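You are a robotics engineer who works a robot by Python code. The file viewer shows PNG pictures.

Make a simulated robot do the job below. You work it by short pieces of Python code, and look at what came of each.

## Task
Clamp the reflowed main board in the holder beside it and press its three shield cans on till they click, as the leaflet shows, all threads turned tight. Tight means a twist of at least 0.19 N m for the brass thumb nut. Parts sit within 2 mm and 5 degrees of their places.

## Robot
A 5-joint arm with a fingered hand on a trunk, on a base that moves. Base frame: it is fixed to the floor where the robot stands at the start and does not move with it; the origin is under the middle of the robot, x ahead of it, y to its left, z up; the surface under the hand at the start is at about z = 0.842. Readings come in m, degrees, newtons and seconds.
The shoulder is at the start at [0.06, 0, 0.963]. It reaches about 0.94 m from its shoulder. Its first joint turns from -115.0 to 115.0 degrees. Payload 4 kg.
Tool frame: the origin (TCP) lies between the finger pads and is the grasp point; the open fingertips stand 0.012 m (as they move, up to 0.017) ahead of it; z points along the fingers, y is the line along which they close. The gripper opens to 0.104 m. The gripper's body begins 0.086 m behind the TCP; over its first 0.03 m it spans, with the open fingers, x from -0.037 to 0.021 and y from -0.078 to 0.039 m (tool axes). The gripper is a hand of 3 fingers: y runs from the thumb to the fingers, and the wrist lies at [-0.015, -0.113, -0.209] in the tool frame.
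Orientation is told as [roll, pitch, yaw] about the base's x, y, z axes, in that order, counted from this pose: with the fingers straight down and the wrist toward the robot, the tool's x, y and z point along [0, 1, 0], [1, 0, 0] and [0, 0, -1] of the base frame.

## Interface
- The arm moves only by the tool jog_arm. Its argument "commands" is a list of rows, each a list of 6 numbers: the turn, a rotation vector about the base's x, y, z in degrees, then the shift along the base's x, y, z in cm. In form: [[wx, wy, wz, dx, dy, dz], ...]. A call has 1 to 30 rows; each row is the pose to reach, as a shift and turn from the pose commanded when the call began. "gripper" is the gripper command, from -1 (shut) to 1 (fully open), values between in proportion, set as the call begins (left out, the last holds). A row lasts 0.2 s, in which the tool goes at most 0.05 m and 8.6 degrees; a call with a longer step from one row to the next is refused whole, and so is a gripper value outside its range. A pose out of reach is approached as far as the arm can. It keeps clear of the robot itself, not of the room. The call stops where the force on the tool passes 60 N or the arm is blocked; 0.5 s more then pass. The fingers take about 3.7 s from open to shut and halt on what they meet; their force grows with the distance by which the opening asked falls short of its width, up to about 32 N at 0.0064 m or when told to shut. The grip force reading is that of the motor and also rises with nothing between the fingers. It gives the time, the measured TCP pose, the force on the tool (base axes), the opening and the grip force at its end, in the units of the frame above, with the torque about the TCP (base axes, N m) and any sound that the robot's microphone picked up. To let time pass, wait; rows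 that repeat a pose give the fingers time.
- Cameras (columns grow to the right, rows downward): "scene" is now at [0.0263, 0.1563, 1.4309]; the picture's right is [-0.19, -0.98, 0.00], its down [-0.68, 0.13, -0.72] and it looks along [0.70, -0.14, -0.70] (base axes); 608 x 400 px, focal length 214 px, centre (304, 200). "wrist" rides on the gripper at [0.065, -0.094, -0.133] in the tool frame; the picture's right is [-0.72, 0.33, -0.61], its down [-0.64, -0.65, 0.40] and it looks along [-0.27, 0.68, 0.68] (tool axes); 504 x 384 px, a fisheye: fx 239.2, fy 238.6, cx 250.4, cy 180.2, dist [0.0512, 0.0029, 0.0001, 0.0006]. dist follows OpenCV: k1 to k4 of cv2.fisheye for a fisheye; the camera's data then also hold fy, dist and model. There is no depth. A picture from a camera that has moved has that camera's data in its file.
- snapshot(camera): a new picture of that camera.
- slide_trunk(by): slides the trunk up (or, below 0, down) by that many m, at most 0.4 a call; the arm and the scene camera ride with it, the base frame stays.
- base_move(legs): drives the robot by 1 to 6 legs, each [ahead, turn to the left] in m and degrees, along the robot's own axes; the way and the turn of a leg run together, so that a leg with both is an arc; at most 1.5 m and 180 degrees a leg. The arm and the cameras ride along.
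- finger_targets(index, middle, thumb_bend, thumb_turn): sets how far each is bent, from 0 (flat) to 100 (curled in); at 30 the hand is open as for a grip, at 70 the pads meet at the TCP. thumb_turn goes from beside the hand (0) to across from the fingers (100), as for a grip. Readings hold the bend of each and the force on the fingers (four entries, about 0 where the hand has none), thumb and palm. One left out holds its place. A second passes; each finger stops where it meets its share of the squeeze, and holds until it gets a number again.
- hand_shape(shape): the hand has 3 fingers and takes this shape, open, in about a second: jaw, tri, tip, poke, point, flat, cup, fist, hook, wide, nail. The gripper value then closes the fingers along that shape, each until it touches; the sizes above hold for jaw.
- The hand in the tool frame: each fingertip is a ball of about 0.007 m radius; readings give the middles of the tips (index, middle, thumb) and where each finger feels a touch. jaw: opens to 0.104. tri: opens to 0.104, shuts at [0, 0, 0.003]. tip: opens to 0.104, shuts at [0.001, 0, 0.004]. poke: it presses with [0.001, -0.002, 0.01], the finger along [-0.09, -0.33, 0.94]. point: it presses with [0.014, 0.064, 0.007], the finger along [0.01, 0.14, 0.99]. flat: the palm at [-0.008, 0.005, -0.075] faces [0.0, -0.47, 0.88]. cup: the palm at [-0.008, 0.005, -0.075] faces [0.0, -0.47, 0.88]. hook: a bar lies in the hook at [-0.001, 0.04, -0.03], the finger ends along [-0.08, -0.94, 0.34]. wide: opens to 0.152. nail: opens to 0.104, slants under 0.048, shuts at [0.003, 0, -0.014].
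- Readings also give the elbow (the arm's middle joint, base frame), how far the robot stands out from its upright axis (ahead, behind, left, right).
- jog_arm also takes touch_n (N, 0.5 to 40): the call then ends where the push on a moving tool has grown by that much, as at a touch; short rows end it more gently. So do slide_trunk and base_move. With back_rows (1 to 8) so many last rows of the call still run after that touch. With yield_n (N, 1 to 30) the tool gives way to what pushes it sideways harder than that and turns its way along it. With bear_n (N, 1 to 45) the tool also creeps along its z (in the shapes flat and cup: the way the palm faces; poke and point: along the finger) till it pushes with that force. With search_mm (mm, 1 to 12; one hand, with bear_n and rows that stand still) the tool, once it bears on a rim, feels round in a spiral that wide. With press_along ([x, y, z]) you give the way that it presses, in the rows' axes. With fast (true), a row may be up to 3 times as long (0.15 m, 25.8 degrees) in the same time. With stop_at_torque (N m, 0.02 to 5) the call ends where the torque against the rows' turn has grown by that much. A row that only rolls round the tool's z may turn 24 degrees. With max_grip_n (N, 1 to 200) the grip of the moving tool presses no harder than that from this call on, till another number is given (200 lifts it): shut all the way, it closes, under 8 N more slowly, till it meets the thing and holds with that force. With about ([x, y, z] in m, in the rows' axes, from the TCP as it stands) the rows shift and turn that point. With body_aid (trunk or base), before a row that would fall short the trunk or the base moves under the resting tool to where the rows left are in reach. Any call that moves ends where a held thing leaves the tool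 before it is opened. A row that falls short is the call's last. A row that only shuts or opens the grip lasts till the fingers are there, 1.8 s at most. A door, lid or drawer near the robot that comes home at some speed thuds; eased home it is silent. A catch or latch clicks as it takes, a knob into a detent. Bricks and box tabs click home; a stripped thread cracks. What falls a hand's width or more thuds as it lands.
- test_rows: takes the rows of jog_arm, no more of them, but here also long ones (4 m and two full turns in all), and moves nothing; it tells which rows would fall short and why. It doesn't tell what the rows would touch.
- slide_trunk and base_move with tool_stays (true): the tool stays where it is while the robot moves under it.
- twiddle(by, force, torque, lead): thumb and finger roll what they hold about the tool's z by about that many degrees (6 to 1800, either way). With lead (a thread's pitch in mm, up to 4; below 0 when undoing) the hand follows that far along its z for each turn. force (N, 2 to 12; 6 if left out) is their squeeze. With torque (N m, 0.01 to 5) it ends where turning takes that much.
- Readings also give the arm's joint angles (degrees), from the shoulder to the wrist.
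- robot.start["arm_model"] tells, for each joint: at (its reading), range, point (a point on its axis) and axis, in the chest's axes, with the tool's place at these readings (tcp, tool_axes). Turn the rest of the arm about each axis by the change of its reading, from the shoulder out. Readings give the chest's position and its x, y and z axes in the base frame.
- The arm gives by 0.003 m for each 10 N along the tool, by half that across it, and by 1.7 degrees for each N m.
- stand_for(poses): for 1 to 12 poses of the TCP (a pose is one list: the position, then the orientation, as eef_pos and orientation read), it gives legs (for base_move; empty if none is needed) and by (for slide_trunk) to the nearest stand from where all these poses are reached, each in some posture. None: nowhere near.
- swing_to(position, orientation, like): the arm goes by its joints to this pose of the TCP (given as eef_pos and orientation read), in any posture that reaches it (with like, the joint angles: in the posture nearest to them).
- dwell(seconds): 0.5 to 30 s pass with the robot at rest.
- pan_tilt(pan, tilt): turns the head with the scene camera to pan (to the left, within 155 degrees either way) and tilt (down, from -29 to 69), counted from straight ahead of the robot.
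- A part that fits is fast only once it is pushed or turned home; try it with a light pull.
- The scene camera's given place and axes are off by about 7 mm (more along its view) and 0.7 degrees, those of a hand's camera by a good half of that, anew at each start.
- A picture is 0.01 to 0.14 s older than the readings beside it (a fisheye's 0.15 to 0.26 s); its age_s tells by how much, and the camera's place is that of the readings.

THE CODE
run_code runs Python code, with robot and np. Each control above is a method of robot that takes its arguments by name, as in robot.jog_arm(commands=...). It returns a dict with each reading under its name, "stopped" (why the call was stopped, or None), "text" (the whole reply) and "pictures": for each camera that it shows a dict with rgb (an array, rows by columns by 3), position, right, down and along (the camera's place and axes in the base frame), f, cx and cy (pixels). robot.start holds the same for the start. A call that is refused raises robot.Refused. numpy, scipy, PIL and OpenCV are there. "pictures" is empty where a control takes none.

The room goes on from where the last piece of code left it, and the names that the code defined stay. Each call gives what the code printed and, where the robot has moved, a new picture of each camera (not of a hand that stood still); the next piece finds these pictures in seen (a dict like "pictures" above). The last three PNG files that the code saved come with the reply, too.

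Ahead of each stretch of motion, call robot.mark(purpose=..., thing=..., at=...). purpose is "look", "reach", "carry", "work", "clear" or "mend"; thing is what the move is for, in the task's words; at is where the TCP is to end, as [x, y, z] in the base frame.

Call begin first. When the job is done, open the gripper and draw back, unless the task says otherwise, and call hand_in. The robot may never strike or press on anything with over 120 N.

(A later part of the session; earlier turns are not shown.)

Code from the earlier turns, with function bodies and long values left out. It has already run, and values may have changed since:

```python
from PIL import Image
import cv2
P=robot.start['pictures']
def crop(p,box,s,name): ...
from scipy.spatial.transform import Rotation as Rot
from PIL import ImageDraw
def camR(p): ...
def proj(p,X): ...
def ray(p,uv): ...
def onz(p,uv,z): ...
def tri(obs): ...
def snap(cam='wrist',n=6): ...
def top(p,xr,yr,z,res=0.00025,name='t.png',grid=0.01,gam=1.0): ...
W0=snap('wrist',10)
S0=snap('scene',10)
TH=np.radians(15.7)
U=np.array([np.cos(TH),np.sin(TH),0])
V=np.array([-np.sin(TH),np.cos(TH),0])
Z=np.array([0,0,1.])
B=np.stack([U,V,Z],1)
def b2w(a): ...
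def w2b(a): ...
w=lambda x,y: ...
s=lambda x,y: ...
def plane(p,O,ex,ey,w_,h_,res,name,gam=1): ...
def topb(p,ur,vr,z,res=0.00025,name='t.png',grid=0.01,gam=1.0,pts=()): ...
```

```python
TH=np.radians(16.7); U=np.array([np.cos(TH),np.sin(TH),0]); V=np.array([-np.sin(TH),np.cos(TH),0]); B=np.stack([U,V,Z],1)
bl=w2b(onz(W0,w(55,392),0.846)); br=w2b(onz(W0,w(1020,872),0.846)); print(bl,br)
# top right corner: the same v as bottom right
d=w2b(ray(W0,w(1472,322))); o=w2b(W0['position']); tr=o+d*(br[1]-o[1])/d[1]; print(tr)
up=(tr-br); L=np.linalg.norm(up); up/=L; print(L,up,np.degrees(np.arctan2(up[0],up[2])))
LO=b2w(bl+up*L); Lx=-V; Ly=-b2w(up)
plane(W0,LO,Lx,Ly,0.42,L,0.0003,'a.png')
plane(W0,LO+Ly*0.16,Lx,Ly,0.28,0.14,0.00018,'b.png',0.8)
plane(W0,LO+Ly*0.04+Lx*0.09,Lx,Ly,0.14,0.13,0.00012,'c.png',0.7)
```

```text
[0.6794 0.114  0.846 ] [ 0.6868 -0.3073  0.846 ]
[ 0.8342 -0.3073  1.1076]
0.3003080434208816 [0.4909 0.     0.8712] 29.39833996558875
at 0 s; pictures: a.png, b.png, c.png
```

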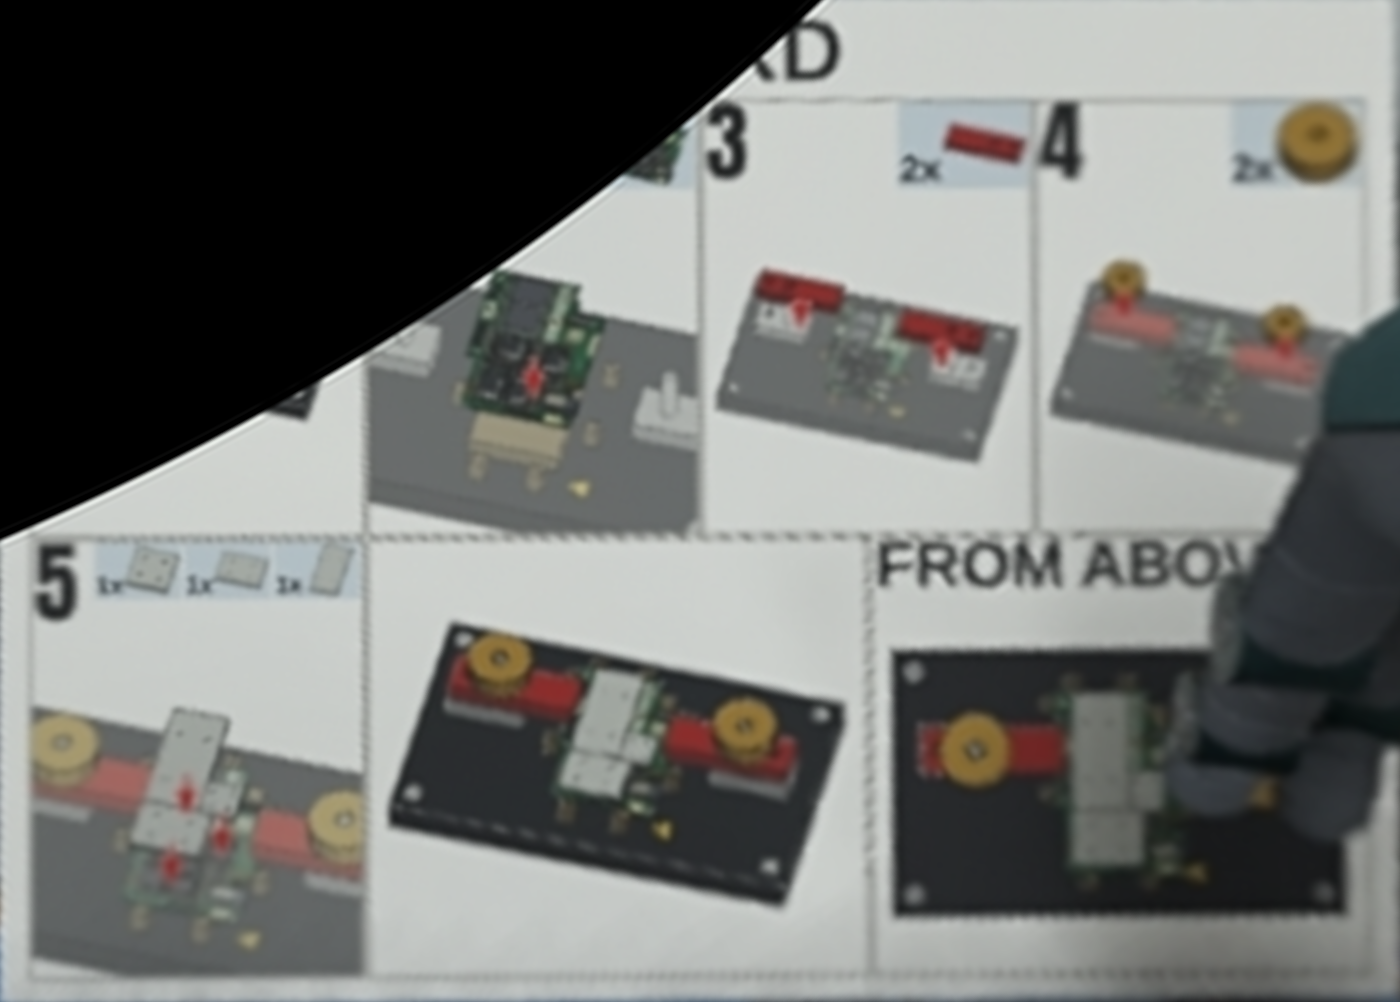

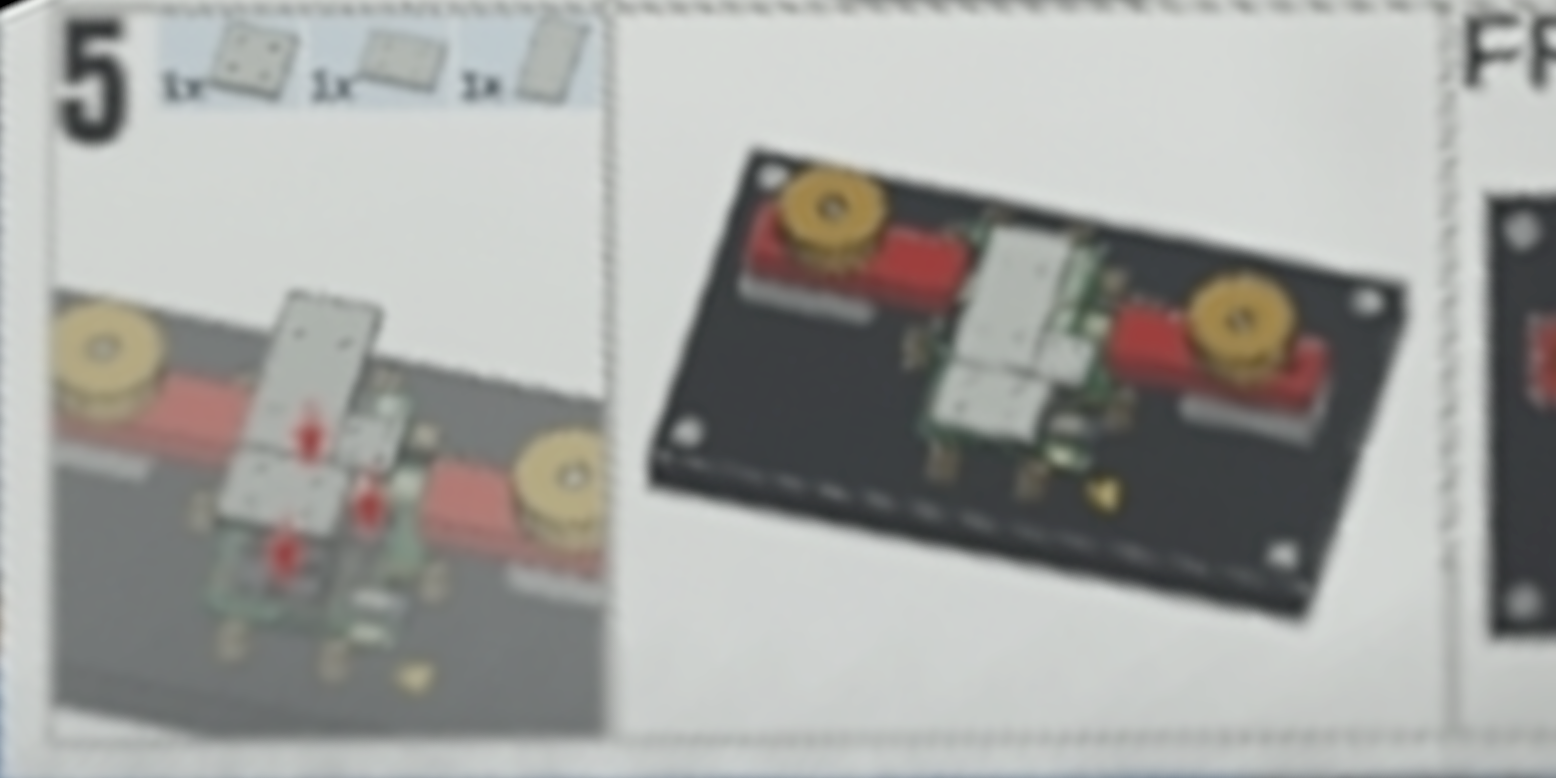

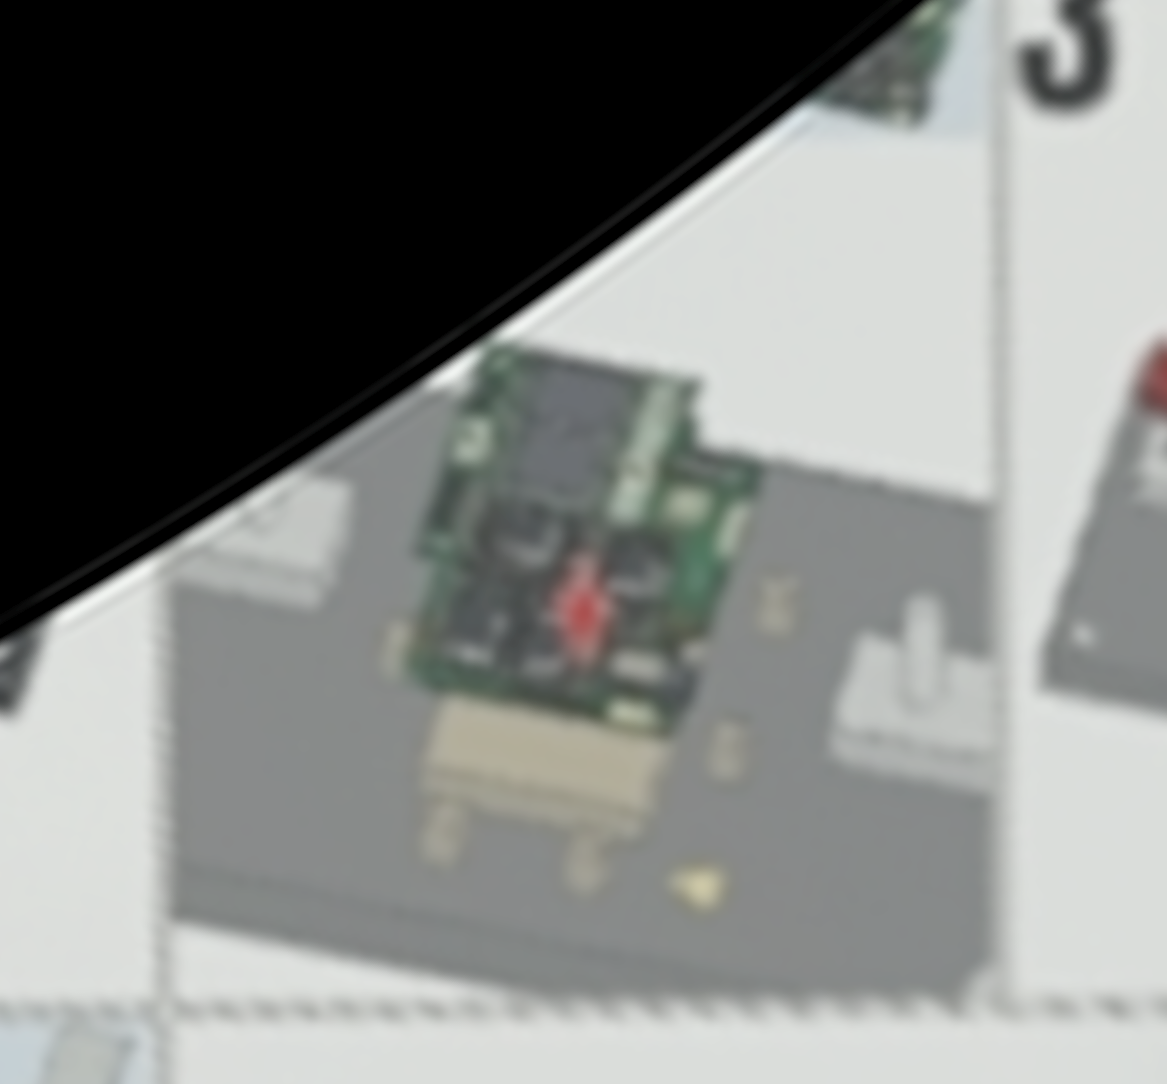

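```python
robot.mark(purpose="look",thing="floor round the base, before driving",at=list(robot.start['eef_pos']))
r=robot.pan_tilt(pan=-125,tilt=62)
print(r['text'])
S1=snap('scene',6)
crop(S1,(0,0,608,400),2.4,'a.png')
topb(S1,(-1.0,0.9),(-1.0,0.8),0.0,0.0016,'b.png',0.1,0.6)
```

```text
time_s: 2.3
eef_pos: [0.5644, 0.0073, 1.0202]
orientation: [-0.4, -0.1, -0.3]
force: [0.3, 0.4, 0.0]
moment: [-0.01, 0.02, 0.05]
finger_gap: 0.1036
grasp_force: 0.2
shape: jaw
bend: [30.0, 30.0, 30.0, 97.0]
finger forces: [0.0, 0.0, 0.0, 0.1, 0.0, 0.0]
fingertips: [[0.0061, 0.058, 0.0029], [-0.0107, 0.0587, 0.004], [-0.0002, -0.0591, 0.0024]]
joint angles: [0.9, 0.7, 0.0, 107.1, 0.0, 35.2, -0.7]
elbow: [0.1008, -0.0014, 1.3003]
trunk travel left (down, up): [-0.476, 0.514]
robot x, y, heading: [-0.0009, 0.0038, 0.3]
stands out: [0.64, 0.286, 0.326, 0.326]
chest position: [-0.0004, 0.0001, 0.9636]
chest axes: [[1.0, 0.0, 0.0], [0.0, 1.0, -0.0001], [0.0, 0.0001, 1.0]]
head pan, tilt: [-124.9, 62.0]
at 2 s; pictures: scene, wrist, a.png, b.png
```

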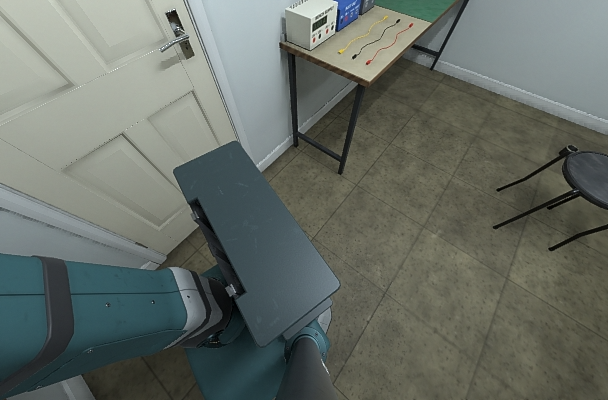

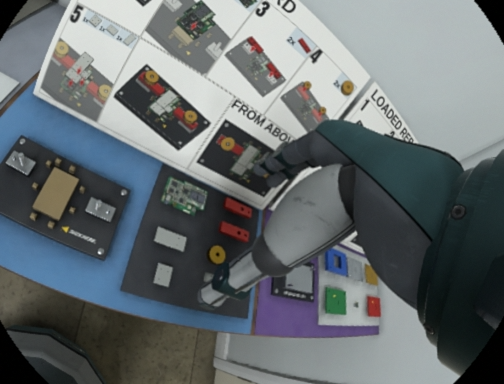

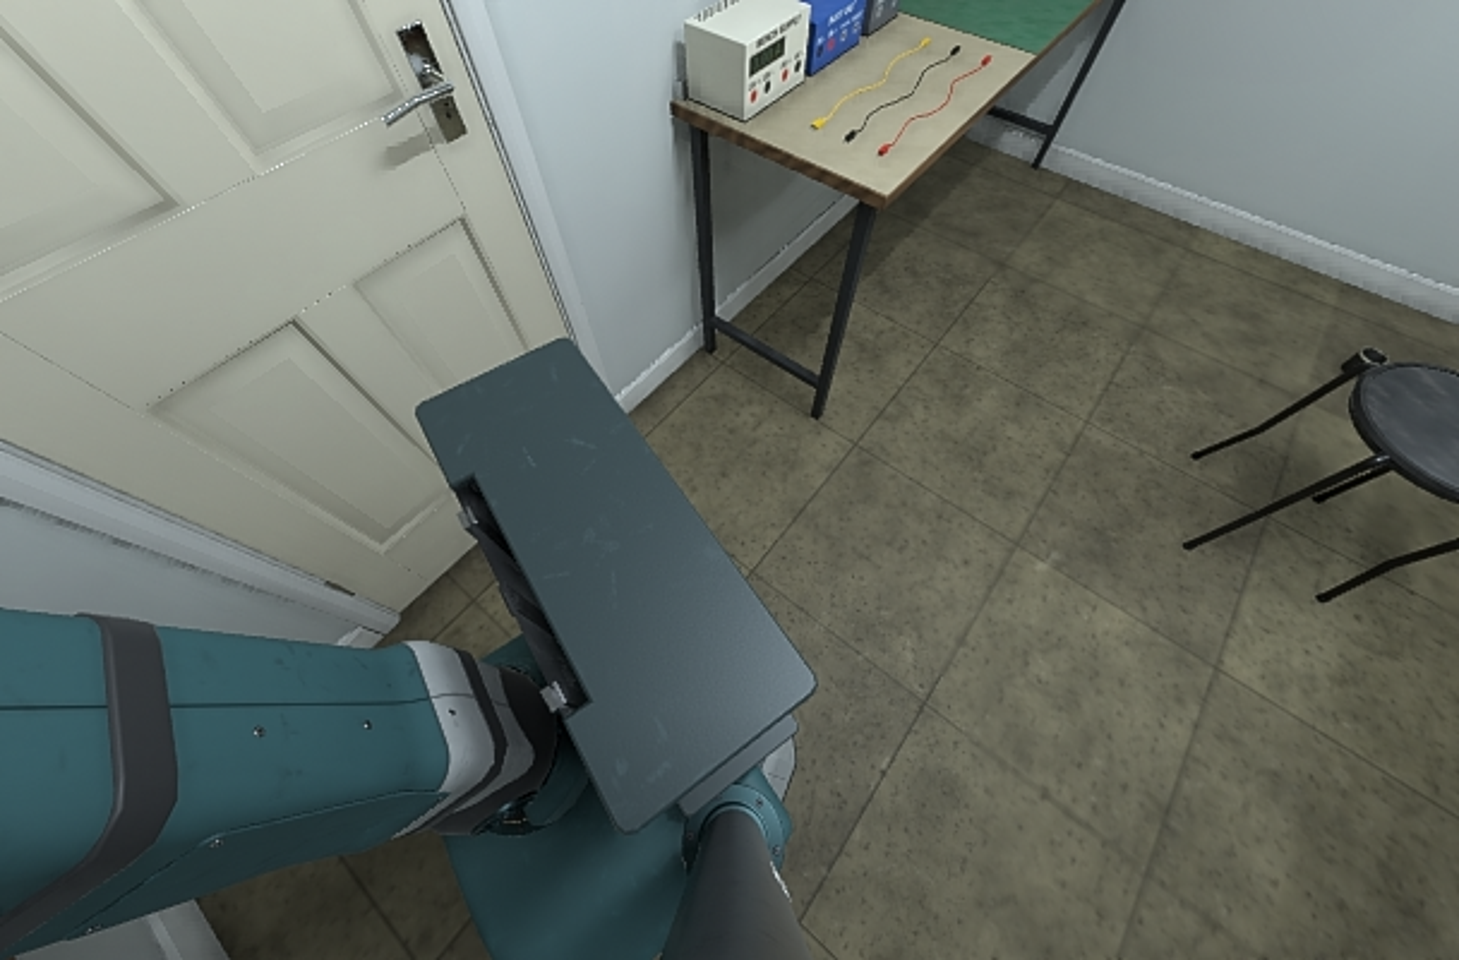

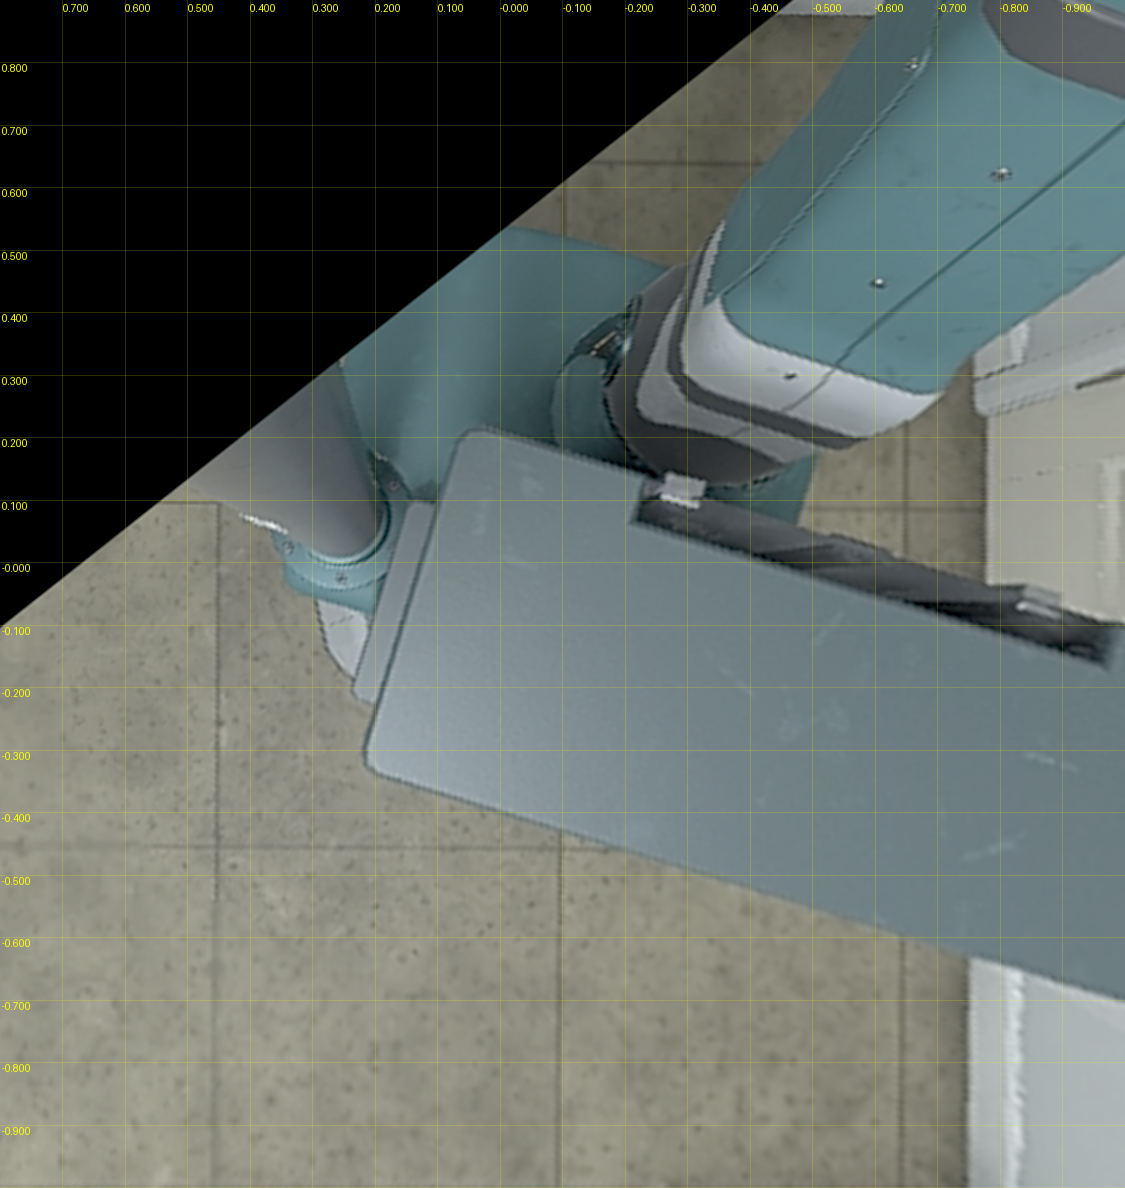

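```python
robot.mark(purpose="reach",thing="main board",at=list(b2w([0.642,-0.158,0.85])))
r=robot.hand_shape(shape='nail')
def show(r):
    print('stop',r['stopped'],'t',r['time_s'],'tcp(b)',w2b(r['eef_pos']),'ori',r['orientation'],'F(b)',w2b(r['force']).round(1),'M',r['moment'])
    print(' gap',r['finger_gap'],'gf',r['grasp_force'],'bend',r['bend'],'ff',r['finger forces'],'tips',r['fingertips'])
    print(' q',r['joint angles'],'chest(b)',w2b(r['chest position']),'head',np.degrees(np.arctan2(r['chest axes'][0][1],r['chest axes'][0][0])-TH).round(2),r['robot x, y, heading'])
    known=set(robot.start.keys())
    for k in r:
        if k not in known: print('  ',k,':',r[k])
show(r)
Wn=snap('wrist',6); crop(Wn,(170,90,400,330),5,'a.png')
```

```text
stop None t 3.2 tcp(b) [ 0.5427 -0.1552  1.0202] ori [-0.4, -0.1, -0.3] F(b) [ 0.6  1.1 -0.2] M [-0.01, 0.0, -0.02]
 gap 0.1033 gf 0.0 bend [31.0, 92.0, 30.0, 97.0] ff [0.0, 0.0, 0.0, 0.0, 0.0, 0.0] tips [[0.001, 0.0582, 0.003], [-0.0094, -0.0032, -0.0452], [-0.0002, -0.0591, 0.0024]]
 q [0.9, 0.7, 0.0, 107.1, 0.0, 35.2, -0.7] chest(b) [-0.0004  0.0002  0.9636] head -16.7 [-0.0009, 0.0038, 0.3]
at 3 s; pictures: scene, wrist, a.png
```

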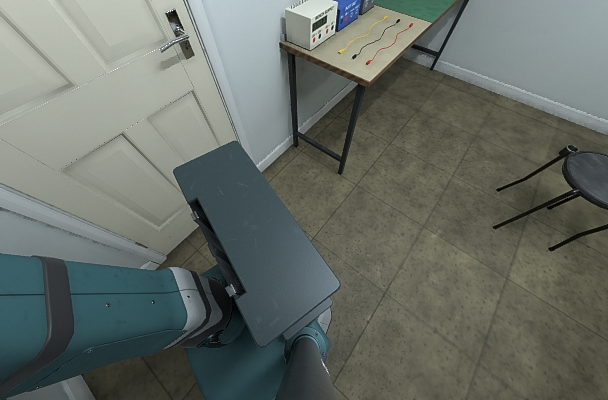

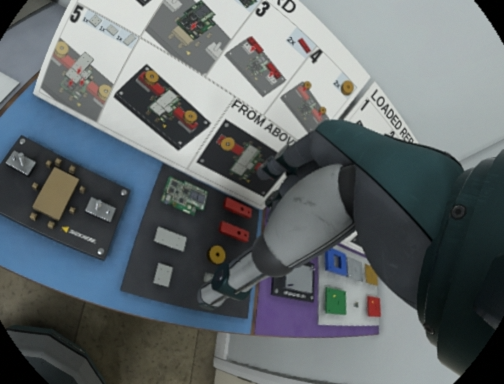

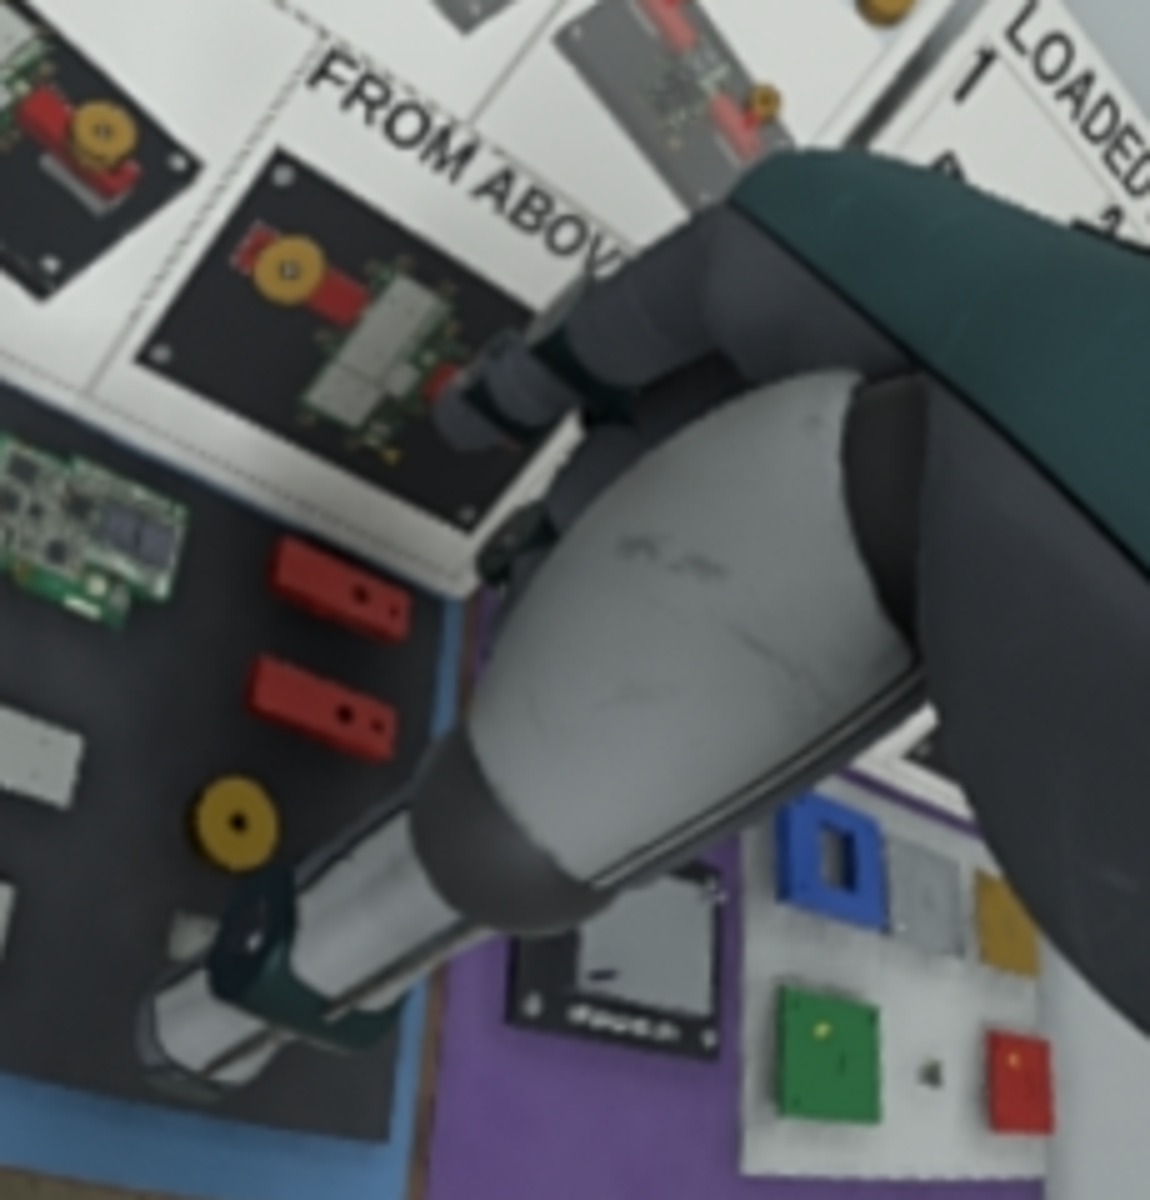

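```python
from scipy.optimize import least_squares, brentq
R0=np.array([[0,1,0],[1,0,0],[0,0,-1.]]).T
def ori2R(o): return Rot.from_euler('xyz',o,degrees=True).as_matrix()@R0
def R2ori(R): return Rot.from_matrix(R@R0.T).as_euler('xyz',degrees=True)
AM=robot.start['arm_model']; TA=np.array(AM['tool_axes']).T
AX=TA.T@np.array(AM['axis'][6]); AX/=np.linalg.norm(AX); WR=TA.T@(np.array(AM['point'][5])-AM['tcp']); print(AX,WR)
print(ori2R(robot.start['orientation']).T)
# column top plate
c=[(418,402),(568,333),(820,690),(627,838)]
for z in (1.0,1.05,1.1,1.15):
    print(z,[onz(S1,(x/2.4,y/2.4),z)[:2].round(3) for x,y in c])
for z in (0.8,0.9,1.0,1.05): print('low',z,[onz(S1,(x/2.4,y/2.4),z)[:2].round(3) for x,y in [(797,730),(688,817)]])
def Rz(a): return Rot.from_euler('z',a,degrees=True).as_matrix()
def handR(psi,phi,pit=0):
    # closing line at yaw psi (bench), leaned by phi about it, pitched by pit (far tip up)
    return B@Rz(psi)@Rot.from_euler('y',-pit,degrees=True).as_matrix()@Rot.from_euler('x',-phi,degrees=True).as_matrix()@R0
def viol(p,R,S):
    Wp=p+R@WR-S; a=R@AX; n=np.array([-Wp[1],Wp[0],0]); n/=np.linalg.norm(n); return np.degrees(np.arcsin(a@n))
def phi_for(p,psi,S,pit=0): return brentq(lambda f:viol(p,handR(psi,f,pit),S),-70,70)
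def psi_for(p,phi,S,pit=0,c=0): return brentq(lambda s:viol(p,handR(s,phi,pit),S),c-70,c+70)
def sh(u,v,h): return b2w([u+0.06*np.cos(np.radians(h)),v+0.06*np.sin(np.radians(h)),0])
print('place',phi_for(b2w([0.570,0,0.87]),90,sh(0.323,-0.365,-48)))
for h in (-95,-100,-105,-110):
  for d in (0.2,0.23,0.26):
    u,v=-d*np.cos(np.radians(h)),-d*np.sin(np.radians(h))
    print(h,d,round(u,3),round(v,3),round(phi_for(b2w([0.642,-0.167,0.85]),0,sh(u,v,h)),1))
```

```text
[-0.0001  0.6018  0.7987] [-0.015  -0.1135 -0.2093]
[[ 0.0052  1.     -0.007 ]
 [ 1.     -0.0052  0.0017]
 [ 0.0017 -0.007  -1.    ]]
1.0 [array([-0.023, -0.305]), array([-0.184, -0.303]), array([-0.177,  0.121]), array([-0.016,  0.119])]
1.05 [array([-0.032, -0.253]), array([-0.173, -0.251]), array([-0.168,  0.121]), array([-0.026,  0.119])]
1.1 [array([-0.042, -0.201]), array([-0.163, -0.199]), array([-0.158,  0.12 ]), array([-0.036,  0.118])]
1.15 [array([-0.051, -0.149]), array([-0.152, -0.148]), array([-0.148,  0.12 ]), array([-0.047,  0.118])]
low 0.8 [array([-0.17,  0.14]), array([-0.033,  0.139])]
low 0.9 [array([-0.158,  0.136]), array([-0.044,  0.136])]
low 1.0 [array([-0.147,  0.133]), array([-0.055,  0.132])]
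low 1.05 [array([-0.141,  0.131]), array([-0.06,  0.13])]
place 21.507308590536844
-95 0.2 0.017 0.199 21.0
-95 0.23 0.02 0.229 23.1
-95 0.26 0.023 0.259 25.3
-100 0.2 0.035 0.197 21.3
-100 0.23 0.04 0.227 23.5
-100 0.26 0.045 0.256 25.9
-105 0.2 0.052 0.193 21.5
-105 0.23 0.06 0.222 23.9
-105 0.26 0.067 0.251 26.3
-110 0.2 0.068 0.188 21.6
-110 0.23 0.079 0.216 24.1
-110 0.26 0.089 0.244 26.7
at 3 s; pictures: none, as the robot has not moved
```

```python
robot.mark(purpose="reach",thing="main board",at=list(b2w([0.642,-0.165,0.85])))
r=robot.slide_trunk(by=0.23,tool_stays=True); show(r)
r=robot.base_move(legs=[[0,-80],[-0.185,0]],tool_stays=True); show(r); print(r['text'][:600])
```

```text
stop None t 7.1 tcp(b) [ 0.5426 -0.1548  1.0199] ori [-0.4, -0.1, -0.3] F(b) [-0.2  0.1 -0.2] M [0.01, 0.02, 0.01]
 gap 0.1038 gf 0.1 bend [30.0, 93.0, 30.0, 97.0] ff [0.0, 0.0, 0.1, 0.0, 0.1, 0.0] tips [[0.0019, 0.0579, 0.0017], [-0.0089, -0.0038, -0.0472], [0.0001, -0.0607, 0.0021]]
 q [0.8, 20.7, 0.0, 123.8, 0.0, -1.5, -0.7] chest(b) [ 0.0007 -0.0004  1.1909] head -16.7 [-0.0009, 0.0038, 0.3]
stop None t 9.3 tcp(b) [ 0.5423 -0.1561  1.0195] ori [0.0, 0.1, 0.1] F(b) [0.3 0.  0.2] M [0.02, 0.01, -0.02]
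 gap 0.1038 gf 0.0 bend [30.0, 93.0, 30.0, 97.0] ff [0.2, 0.1, 0.0, 0.0, 0.0, 0.0] tips [[0.0019, 0.0579, 0.0017], [-0.0089, -0.0038, -0.0472], [0.0001, -0.0607, 0.0021]]
 q [-9.4, 20.7, 0.0, 123.8, 0.0, -1.4, 0.0] chest(b) [ 0.0007 -0.0003  1.1909] head -25.97 [-0.0018, 0.003, -9.4]
   cut short : leg 1
time_s: 9.3
eef_pos: [0.5643, 0.0063, 1.0195]
orientation: [0.0, 0.1, 0.1]
force: [0.3, 0.1, 0.2]
moment: [0.02, 0.01, -0.02]
finger_gap: 0.1038
grasp_force: 0.0
shape: nail
bend: [30.0, 93.0, 30.0, 97.0]
finger forces: [0.2, 0.1, 0.0, 0.0, 0.0, 0.0]
fingertips: [[0.0019, 0.0579, 0.0017], [-0.0089, -0.0038, -0.0472], [0.0001, -0.0607, 0.0021]]
joint angles: [-9.4, 20.7, 0.0, 123.8, 0.0, -1.4, 0.0]
elbow: [0.2128, -0.009, 1.4959]
trunk travel left (down, up): [-0.704, 0.286]
robot x, y, heading: [-0.0018, 0.003, -9.4]
stands out: [0.623, 0.286, 0.326, 0.326]
chest position: [0.0008, -0.0001, 1.
at 9 s; pictures: scene, wrist
```

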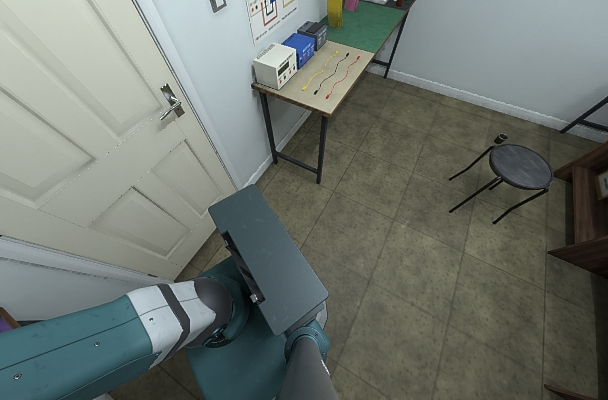

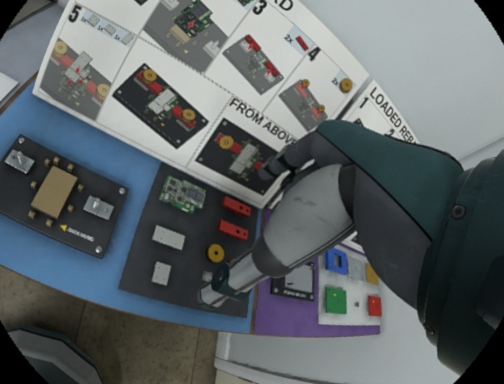

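```python
print([w2b(onz(seen['scene'],uv,0)) for uv in [(548,250),(543,385)]])
def basepose(r):
    c=w2b(r['chest position']); return np.array([c[0],c[1],np.degrees(np.arctan2(r['chest axes'][0][1],r['chest axes'][0][0])-TH)])
def shoulder(r): return np.array(r['chest position'])+0.06*np.array(r['chest axes'][0])
r=robot.base_move(legs=[[0,-66],[-0.185,0]]); show(r); print(basepose(r))
r=robot.pan_tilt(pan=80,tilt=58)
print(phi_for(b2w([0.642,-0.167,0.85]),0,shoulder(r)))
```

```text
[array([-1.3297,  1.5779,  0.    ]), array([-0.4013,  1.5667,  0.    ])]
stop None t 14.2 tcp(b) [ 0.0848 -0.3726  1.0191] ori [0.1, 0.0, -66.0] F(b) [ 0.6 -0.2 -0.4] M [0.02, -0.02, -0.03]
 gap 0.1038 gf 0.1 bend [30.0, 93.0, 30.0, 97.0] ff [0.0, 0.0, 0.0, 0.1, 0.1, 0.0] tips [[0.0019, 0.0579, 0.0017], [-0.0089, -0.0038, -0.0472], [0.0001, -0.0607, 0.0021]]
 q [-9.4, 20.7, 0.0, 123.7, 0.0, -1.4, 0.1] chest(b) [0.007  0.1867 1.1908] head -92.02 [-0.0477, 0.1837, -75.3]
[  0.007    0.1867 -92.0218]
19.935456742555363
at 18 s; pictures: scene, wrist
```

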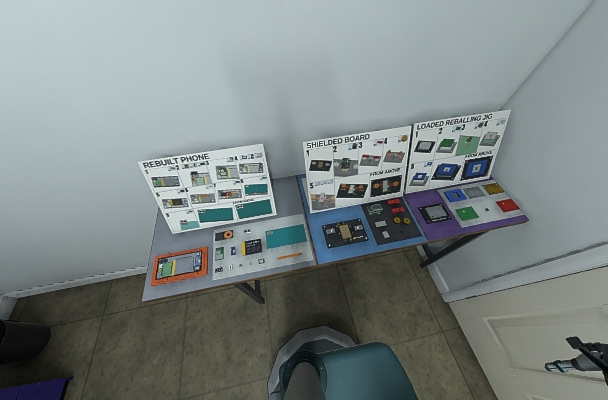

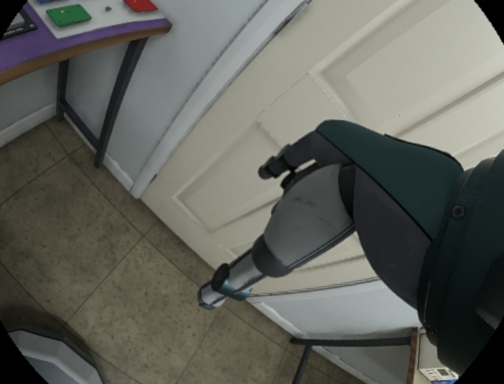

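```python
ST={}
def sync(r):
    ST['r']=r; ST['p']=np.array(r['eef_pos'],float); ST['R']=ori2R(r['orientation']); ST['S']=shoulder(r)
def decomp(R):
    M=B.T@R@R0.T; psi,mp,mf=Rot.from_matrix(M).as_euler('ZYX',degrees=True); return psi,-mf,-mp
def G(gap): return float(np.clip(gap/0.104*2-1,-1,1))
def mkrows(poses):
    return [list(map(float,np.r_[Rot.from_matrix(R@ST['R'].T).as_rotvec(degrees=True),(p-ST['p'])*100])) for p,R in poses]
def plan(way,step=0.035,dstep=6.5,ease=True,nmin=1):
    # way: list of (u,v,z,phi,pit); yaw follows from the arm's plane
    psi,ph,pi=decomp(ST['R']); K=np.array([np.r_[w2b(ST['p']),ph,pi]]+[list(x) for x in way],float)
    F=[K[0]]
    for a,b in zip(K[:-1],K[1:]): F+= [a+(b-a)*t for t in np.linspace(0,1,41)[1:]]
    F=np.array(F); ps=[]; c=psi
    for f in F: c=psi_for(b2w(f[:3]),f[3],ST['S'],f[4],c); ps.append(c)
    Rs=[handR(s_,f[3],f[4]) for s_,f in zip(ps,F)]
    ds=[max(np.linalg.norm(F[i+1,:3]-F[i,:3])/step,np.degrees(Rot.from_matrix(Rs[i+1]@Rs[i].T).magnitude())/dstep,1e-9) for i in range(len(F)-1)]
    s_=np.r_[0,np.cumsum(ds)]; n=max(nmin,int(np.ceil(s_[-1])))
    wts=np.ones(n)
    if ease and n>=3: wts=np.r_[0.5,np.ones(n-1),0.6,0.25]
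    out=[]
    for t in np.cumsum(wts)/wts.sum()*s_[-1]:
        f=np.array([np.interp(t,s_,F[:,k]) for k in range(5)]); c=psi_for(b2w(f[:3]),f[3],ST['S'],f[4],np.interp(t,s_,ps))
        out.append((b2w(f[:3]),handR(c,f[3],f[4])))
    return out
def run(poses,hold=0,quiet=False,**kw):
    poses=list(poses)+[poses[-1]]*hold
    r=robot.jog_arm(commands=mkrows(poses),**kw)
    ST['r']=r; ST['S']=shoulder(r)
    if r['stopped'] or 'bear_n' in kw or np.linalg.norm(np.array(r['eef_pos'])-poses[-1][0])>0.004: sync(r); print('(synced)')
    else: ST['p'],ST['R']=poses[-1]
    if not quiet: show(r); print(' aim',w2b(poses[-1][0]),np.round(decomp(poses[-1][1]),2),'is',np.round(decomp(ori2R(r['orientation'])),2))
    return r
def tipsb(r):
    return w2b(np.array(r['eef_pos'])+np.array(r['fingertips'])@ori2R(r['orientation']).T)
PIC={}
def shot(name,n=8):
    p=snap('wrist',n); p['r']=ST['r']; PIC[name]=p; return p
W0['r']=robot.start; PIC['W0']=W0
sync(r)
pl=plan([(0.33,-0.28,1.00,8,0),(0.55,-0.12,0.935,20,0)],step=0.045,dstep=7.5)
print(len(pl),robot.test_rows(commands=mkrows(pl))['text'])
```

```text
15 every row is in reach
fingertips at the last pose, as now bent (base frame): [[0.616, 0.06, 0.933], [0.554, 0.049, 0.982], [0.503, 0.024, 0.933]]
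at 18 s; pictures: scene, wrist
```

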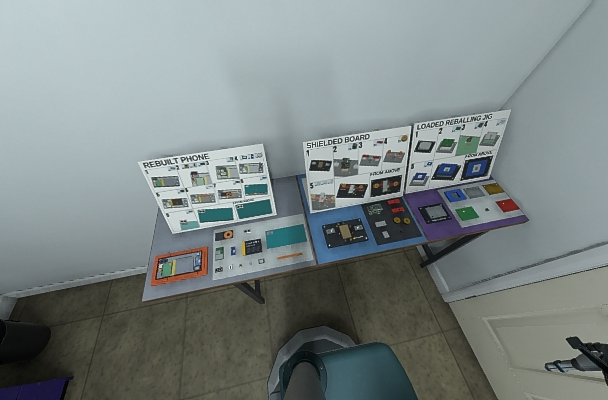

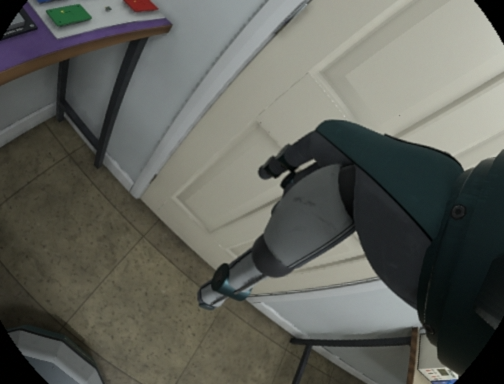

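```python
S2=snap('scene',6)
pl=plan([(0.33,-0.28,1.00,9,0),(0.56,-0.165,0.925,20,0)],step=0.045,dstep=7.5)
r=run(pl,gripper=G(0.058))
p=shot('W1'); crop(p,(0,0,400,340),3.6,'a.png')
topb(p,(0.48,0.70),(-0.33,-0.08),0.846,0.0002,'b.png',0.01,0.8)
topb(p,(0.50,0.64),(-0.10,0.10),0.862,0.00015,'c.png',0.01,0.8)
```

```text
stop None t 20.8 tcp(b) [ 0.5598 -0.167   0.9239] ori [-20.0, 0.1, 13.8] F(b) [ 0.7 -0.2  0.1] M [-0.01, 0.0, 0.05]
 gap 0.0577 gf 0.0 bend [52.0, 93.0, 38.0, 100.0] ff [0.0, 0.0, 0.0, 0.0, 0.0, 0.1] tips [[0.0003, 0.0363, -0.0065], [-0.008, -0.0044, -0.047], [0.0001, -0.0364, -0.0079]]
 q [-64.7, 46.0, 0.0, 100.0, 0.0, -7.3, -31.2] chest(b) [0.0075 0.1876 1.1902] head -92.02 [-0.0477, 0.1837, -75.3]
   joints allow a turn about the tool's z of : [0.0, 0.0]
 aim [ 0.56  -0.165  0.925] [-2.85 20.   -0.  ] is [-2.9 20.  -0.1]
at 21 s; pictures: scene, wrist, a.png, b.png, c.png
```

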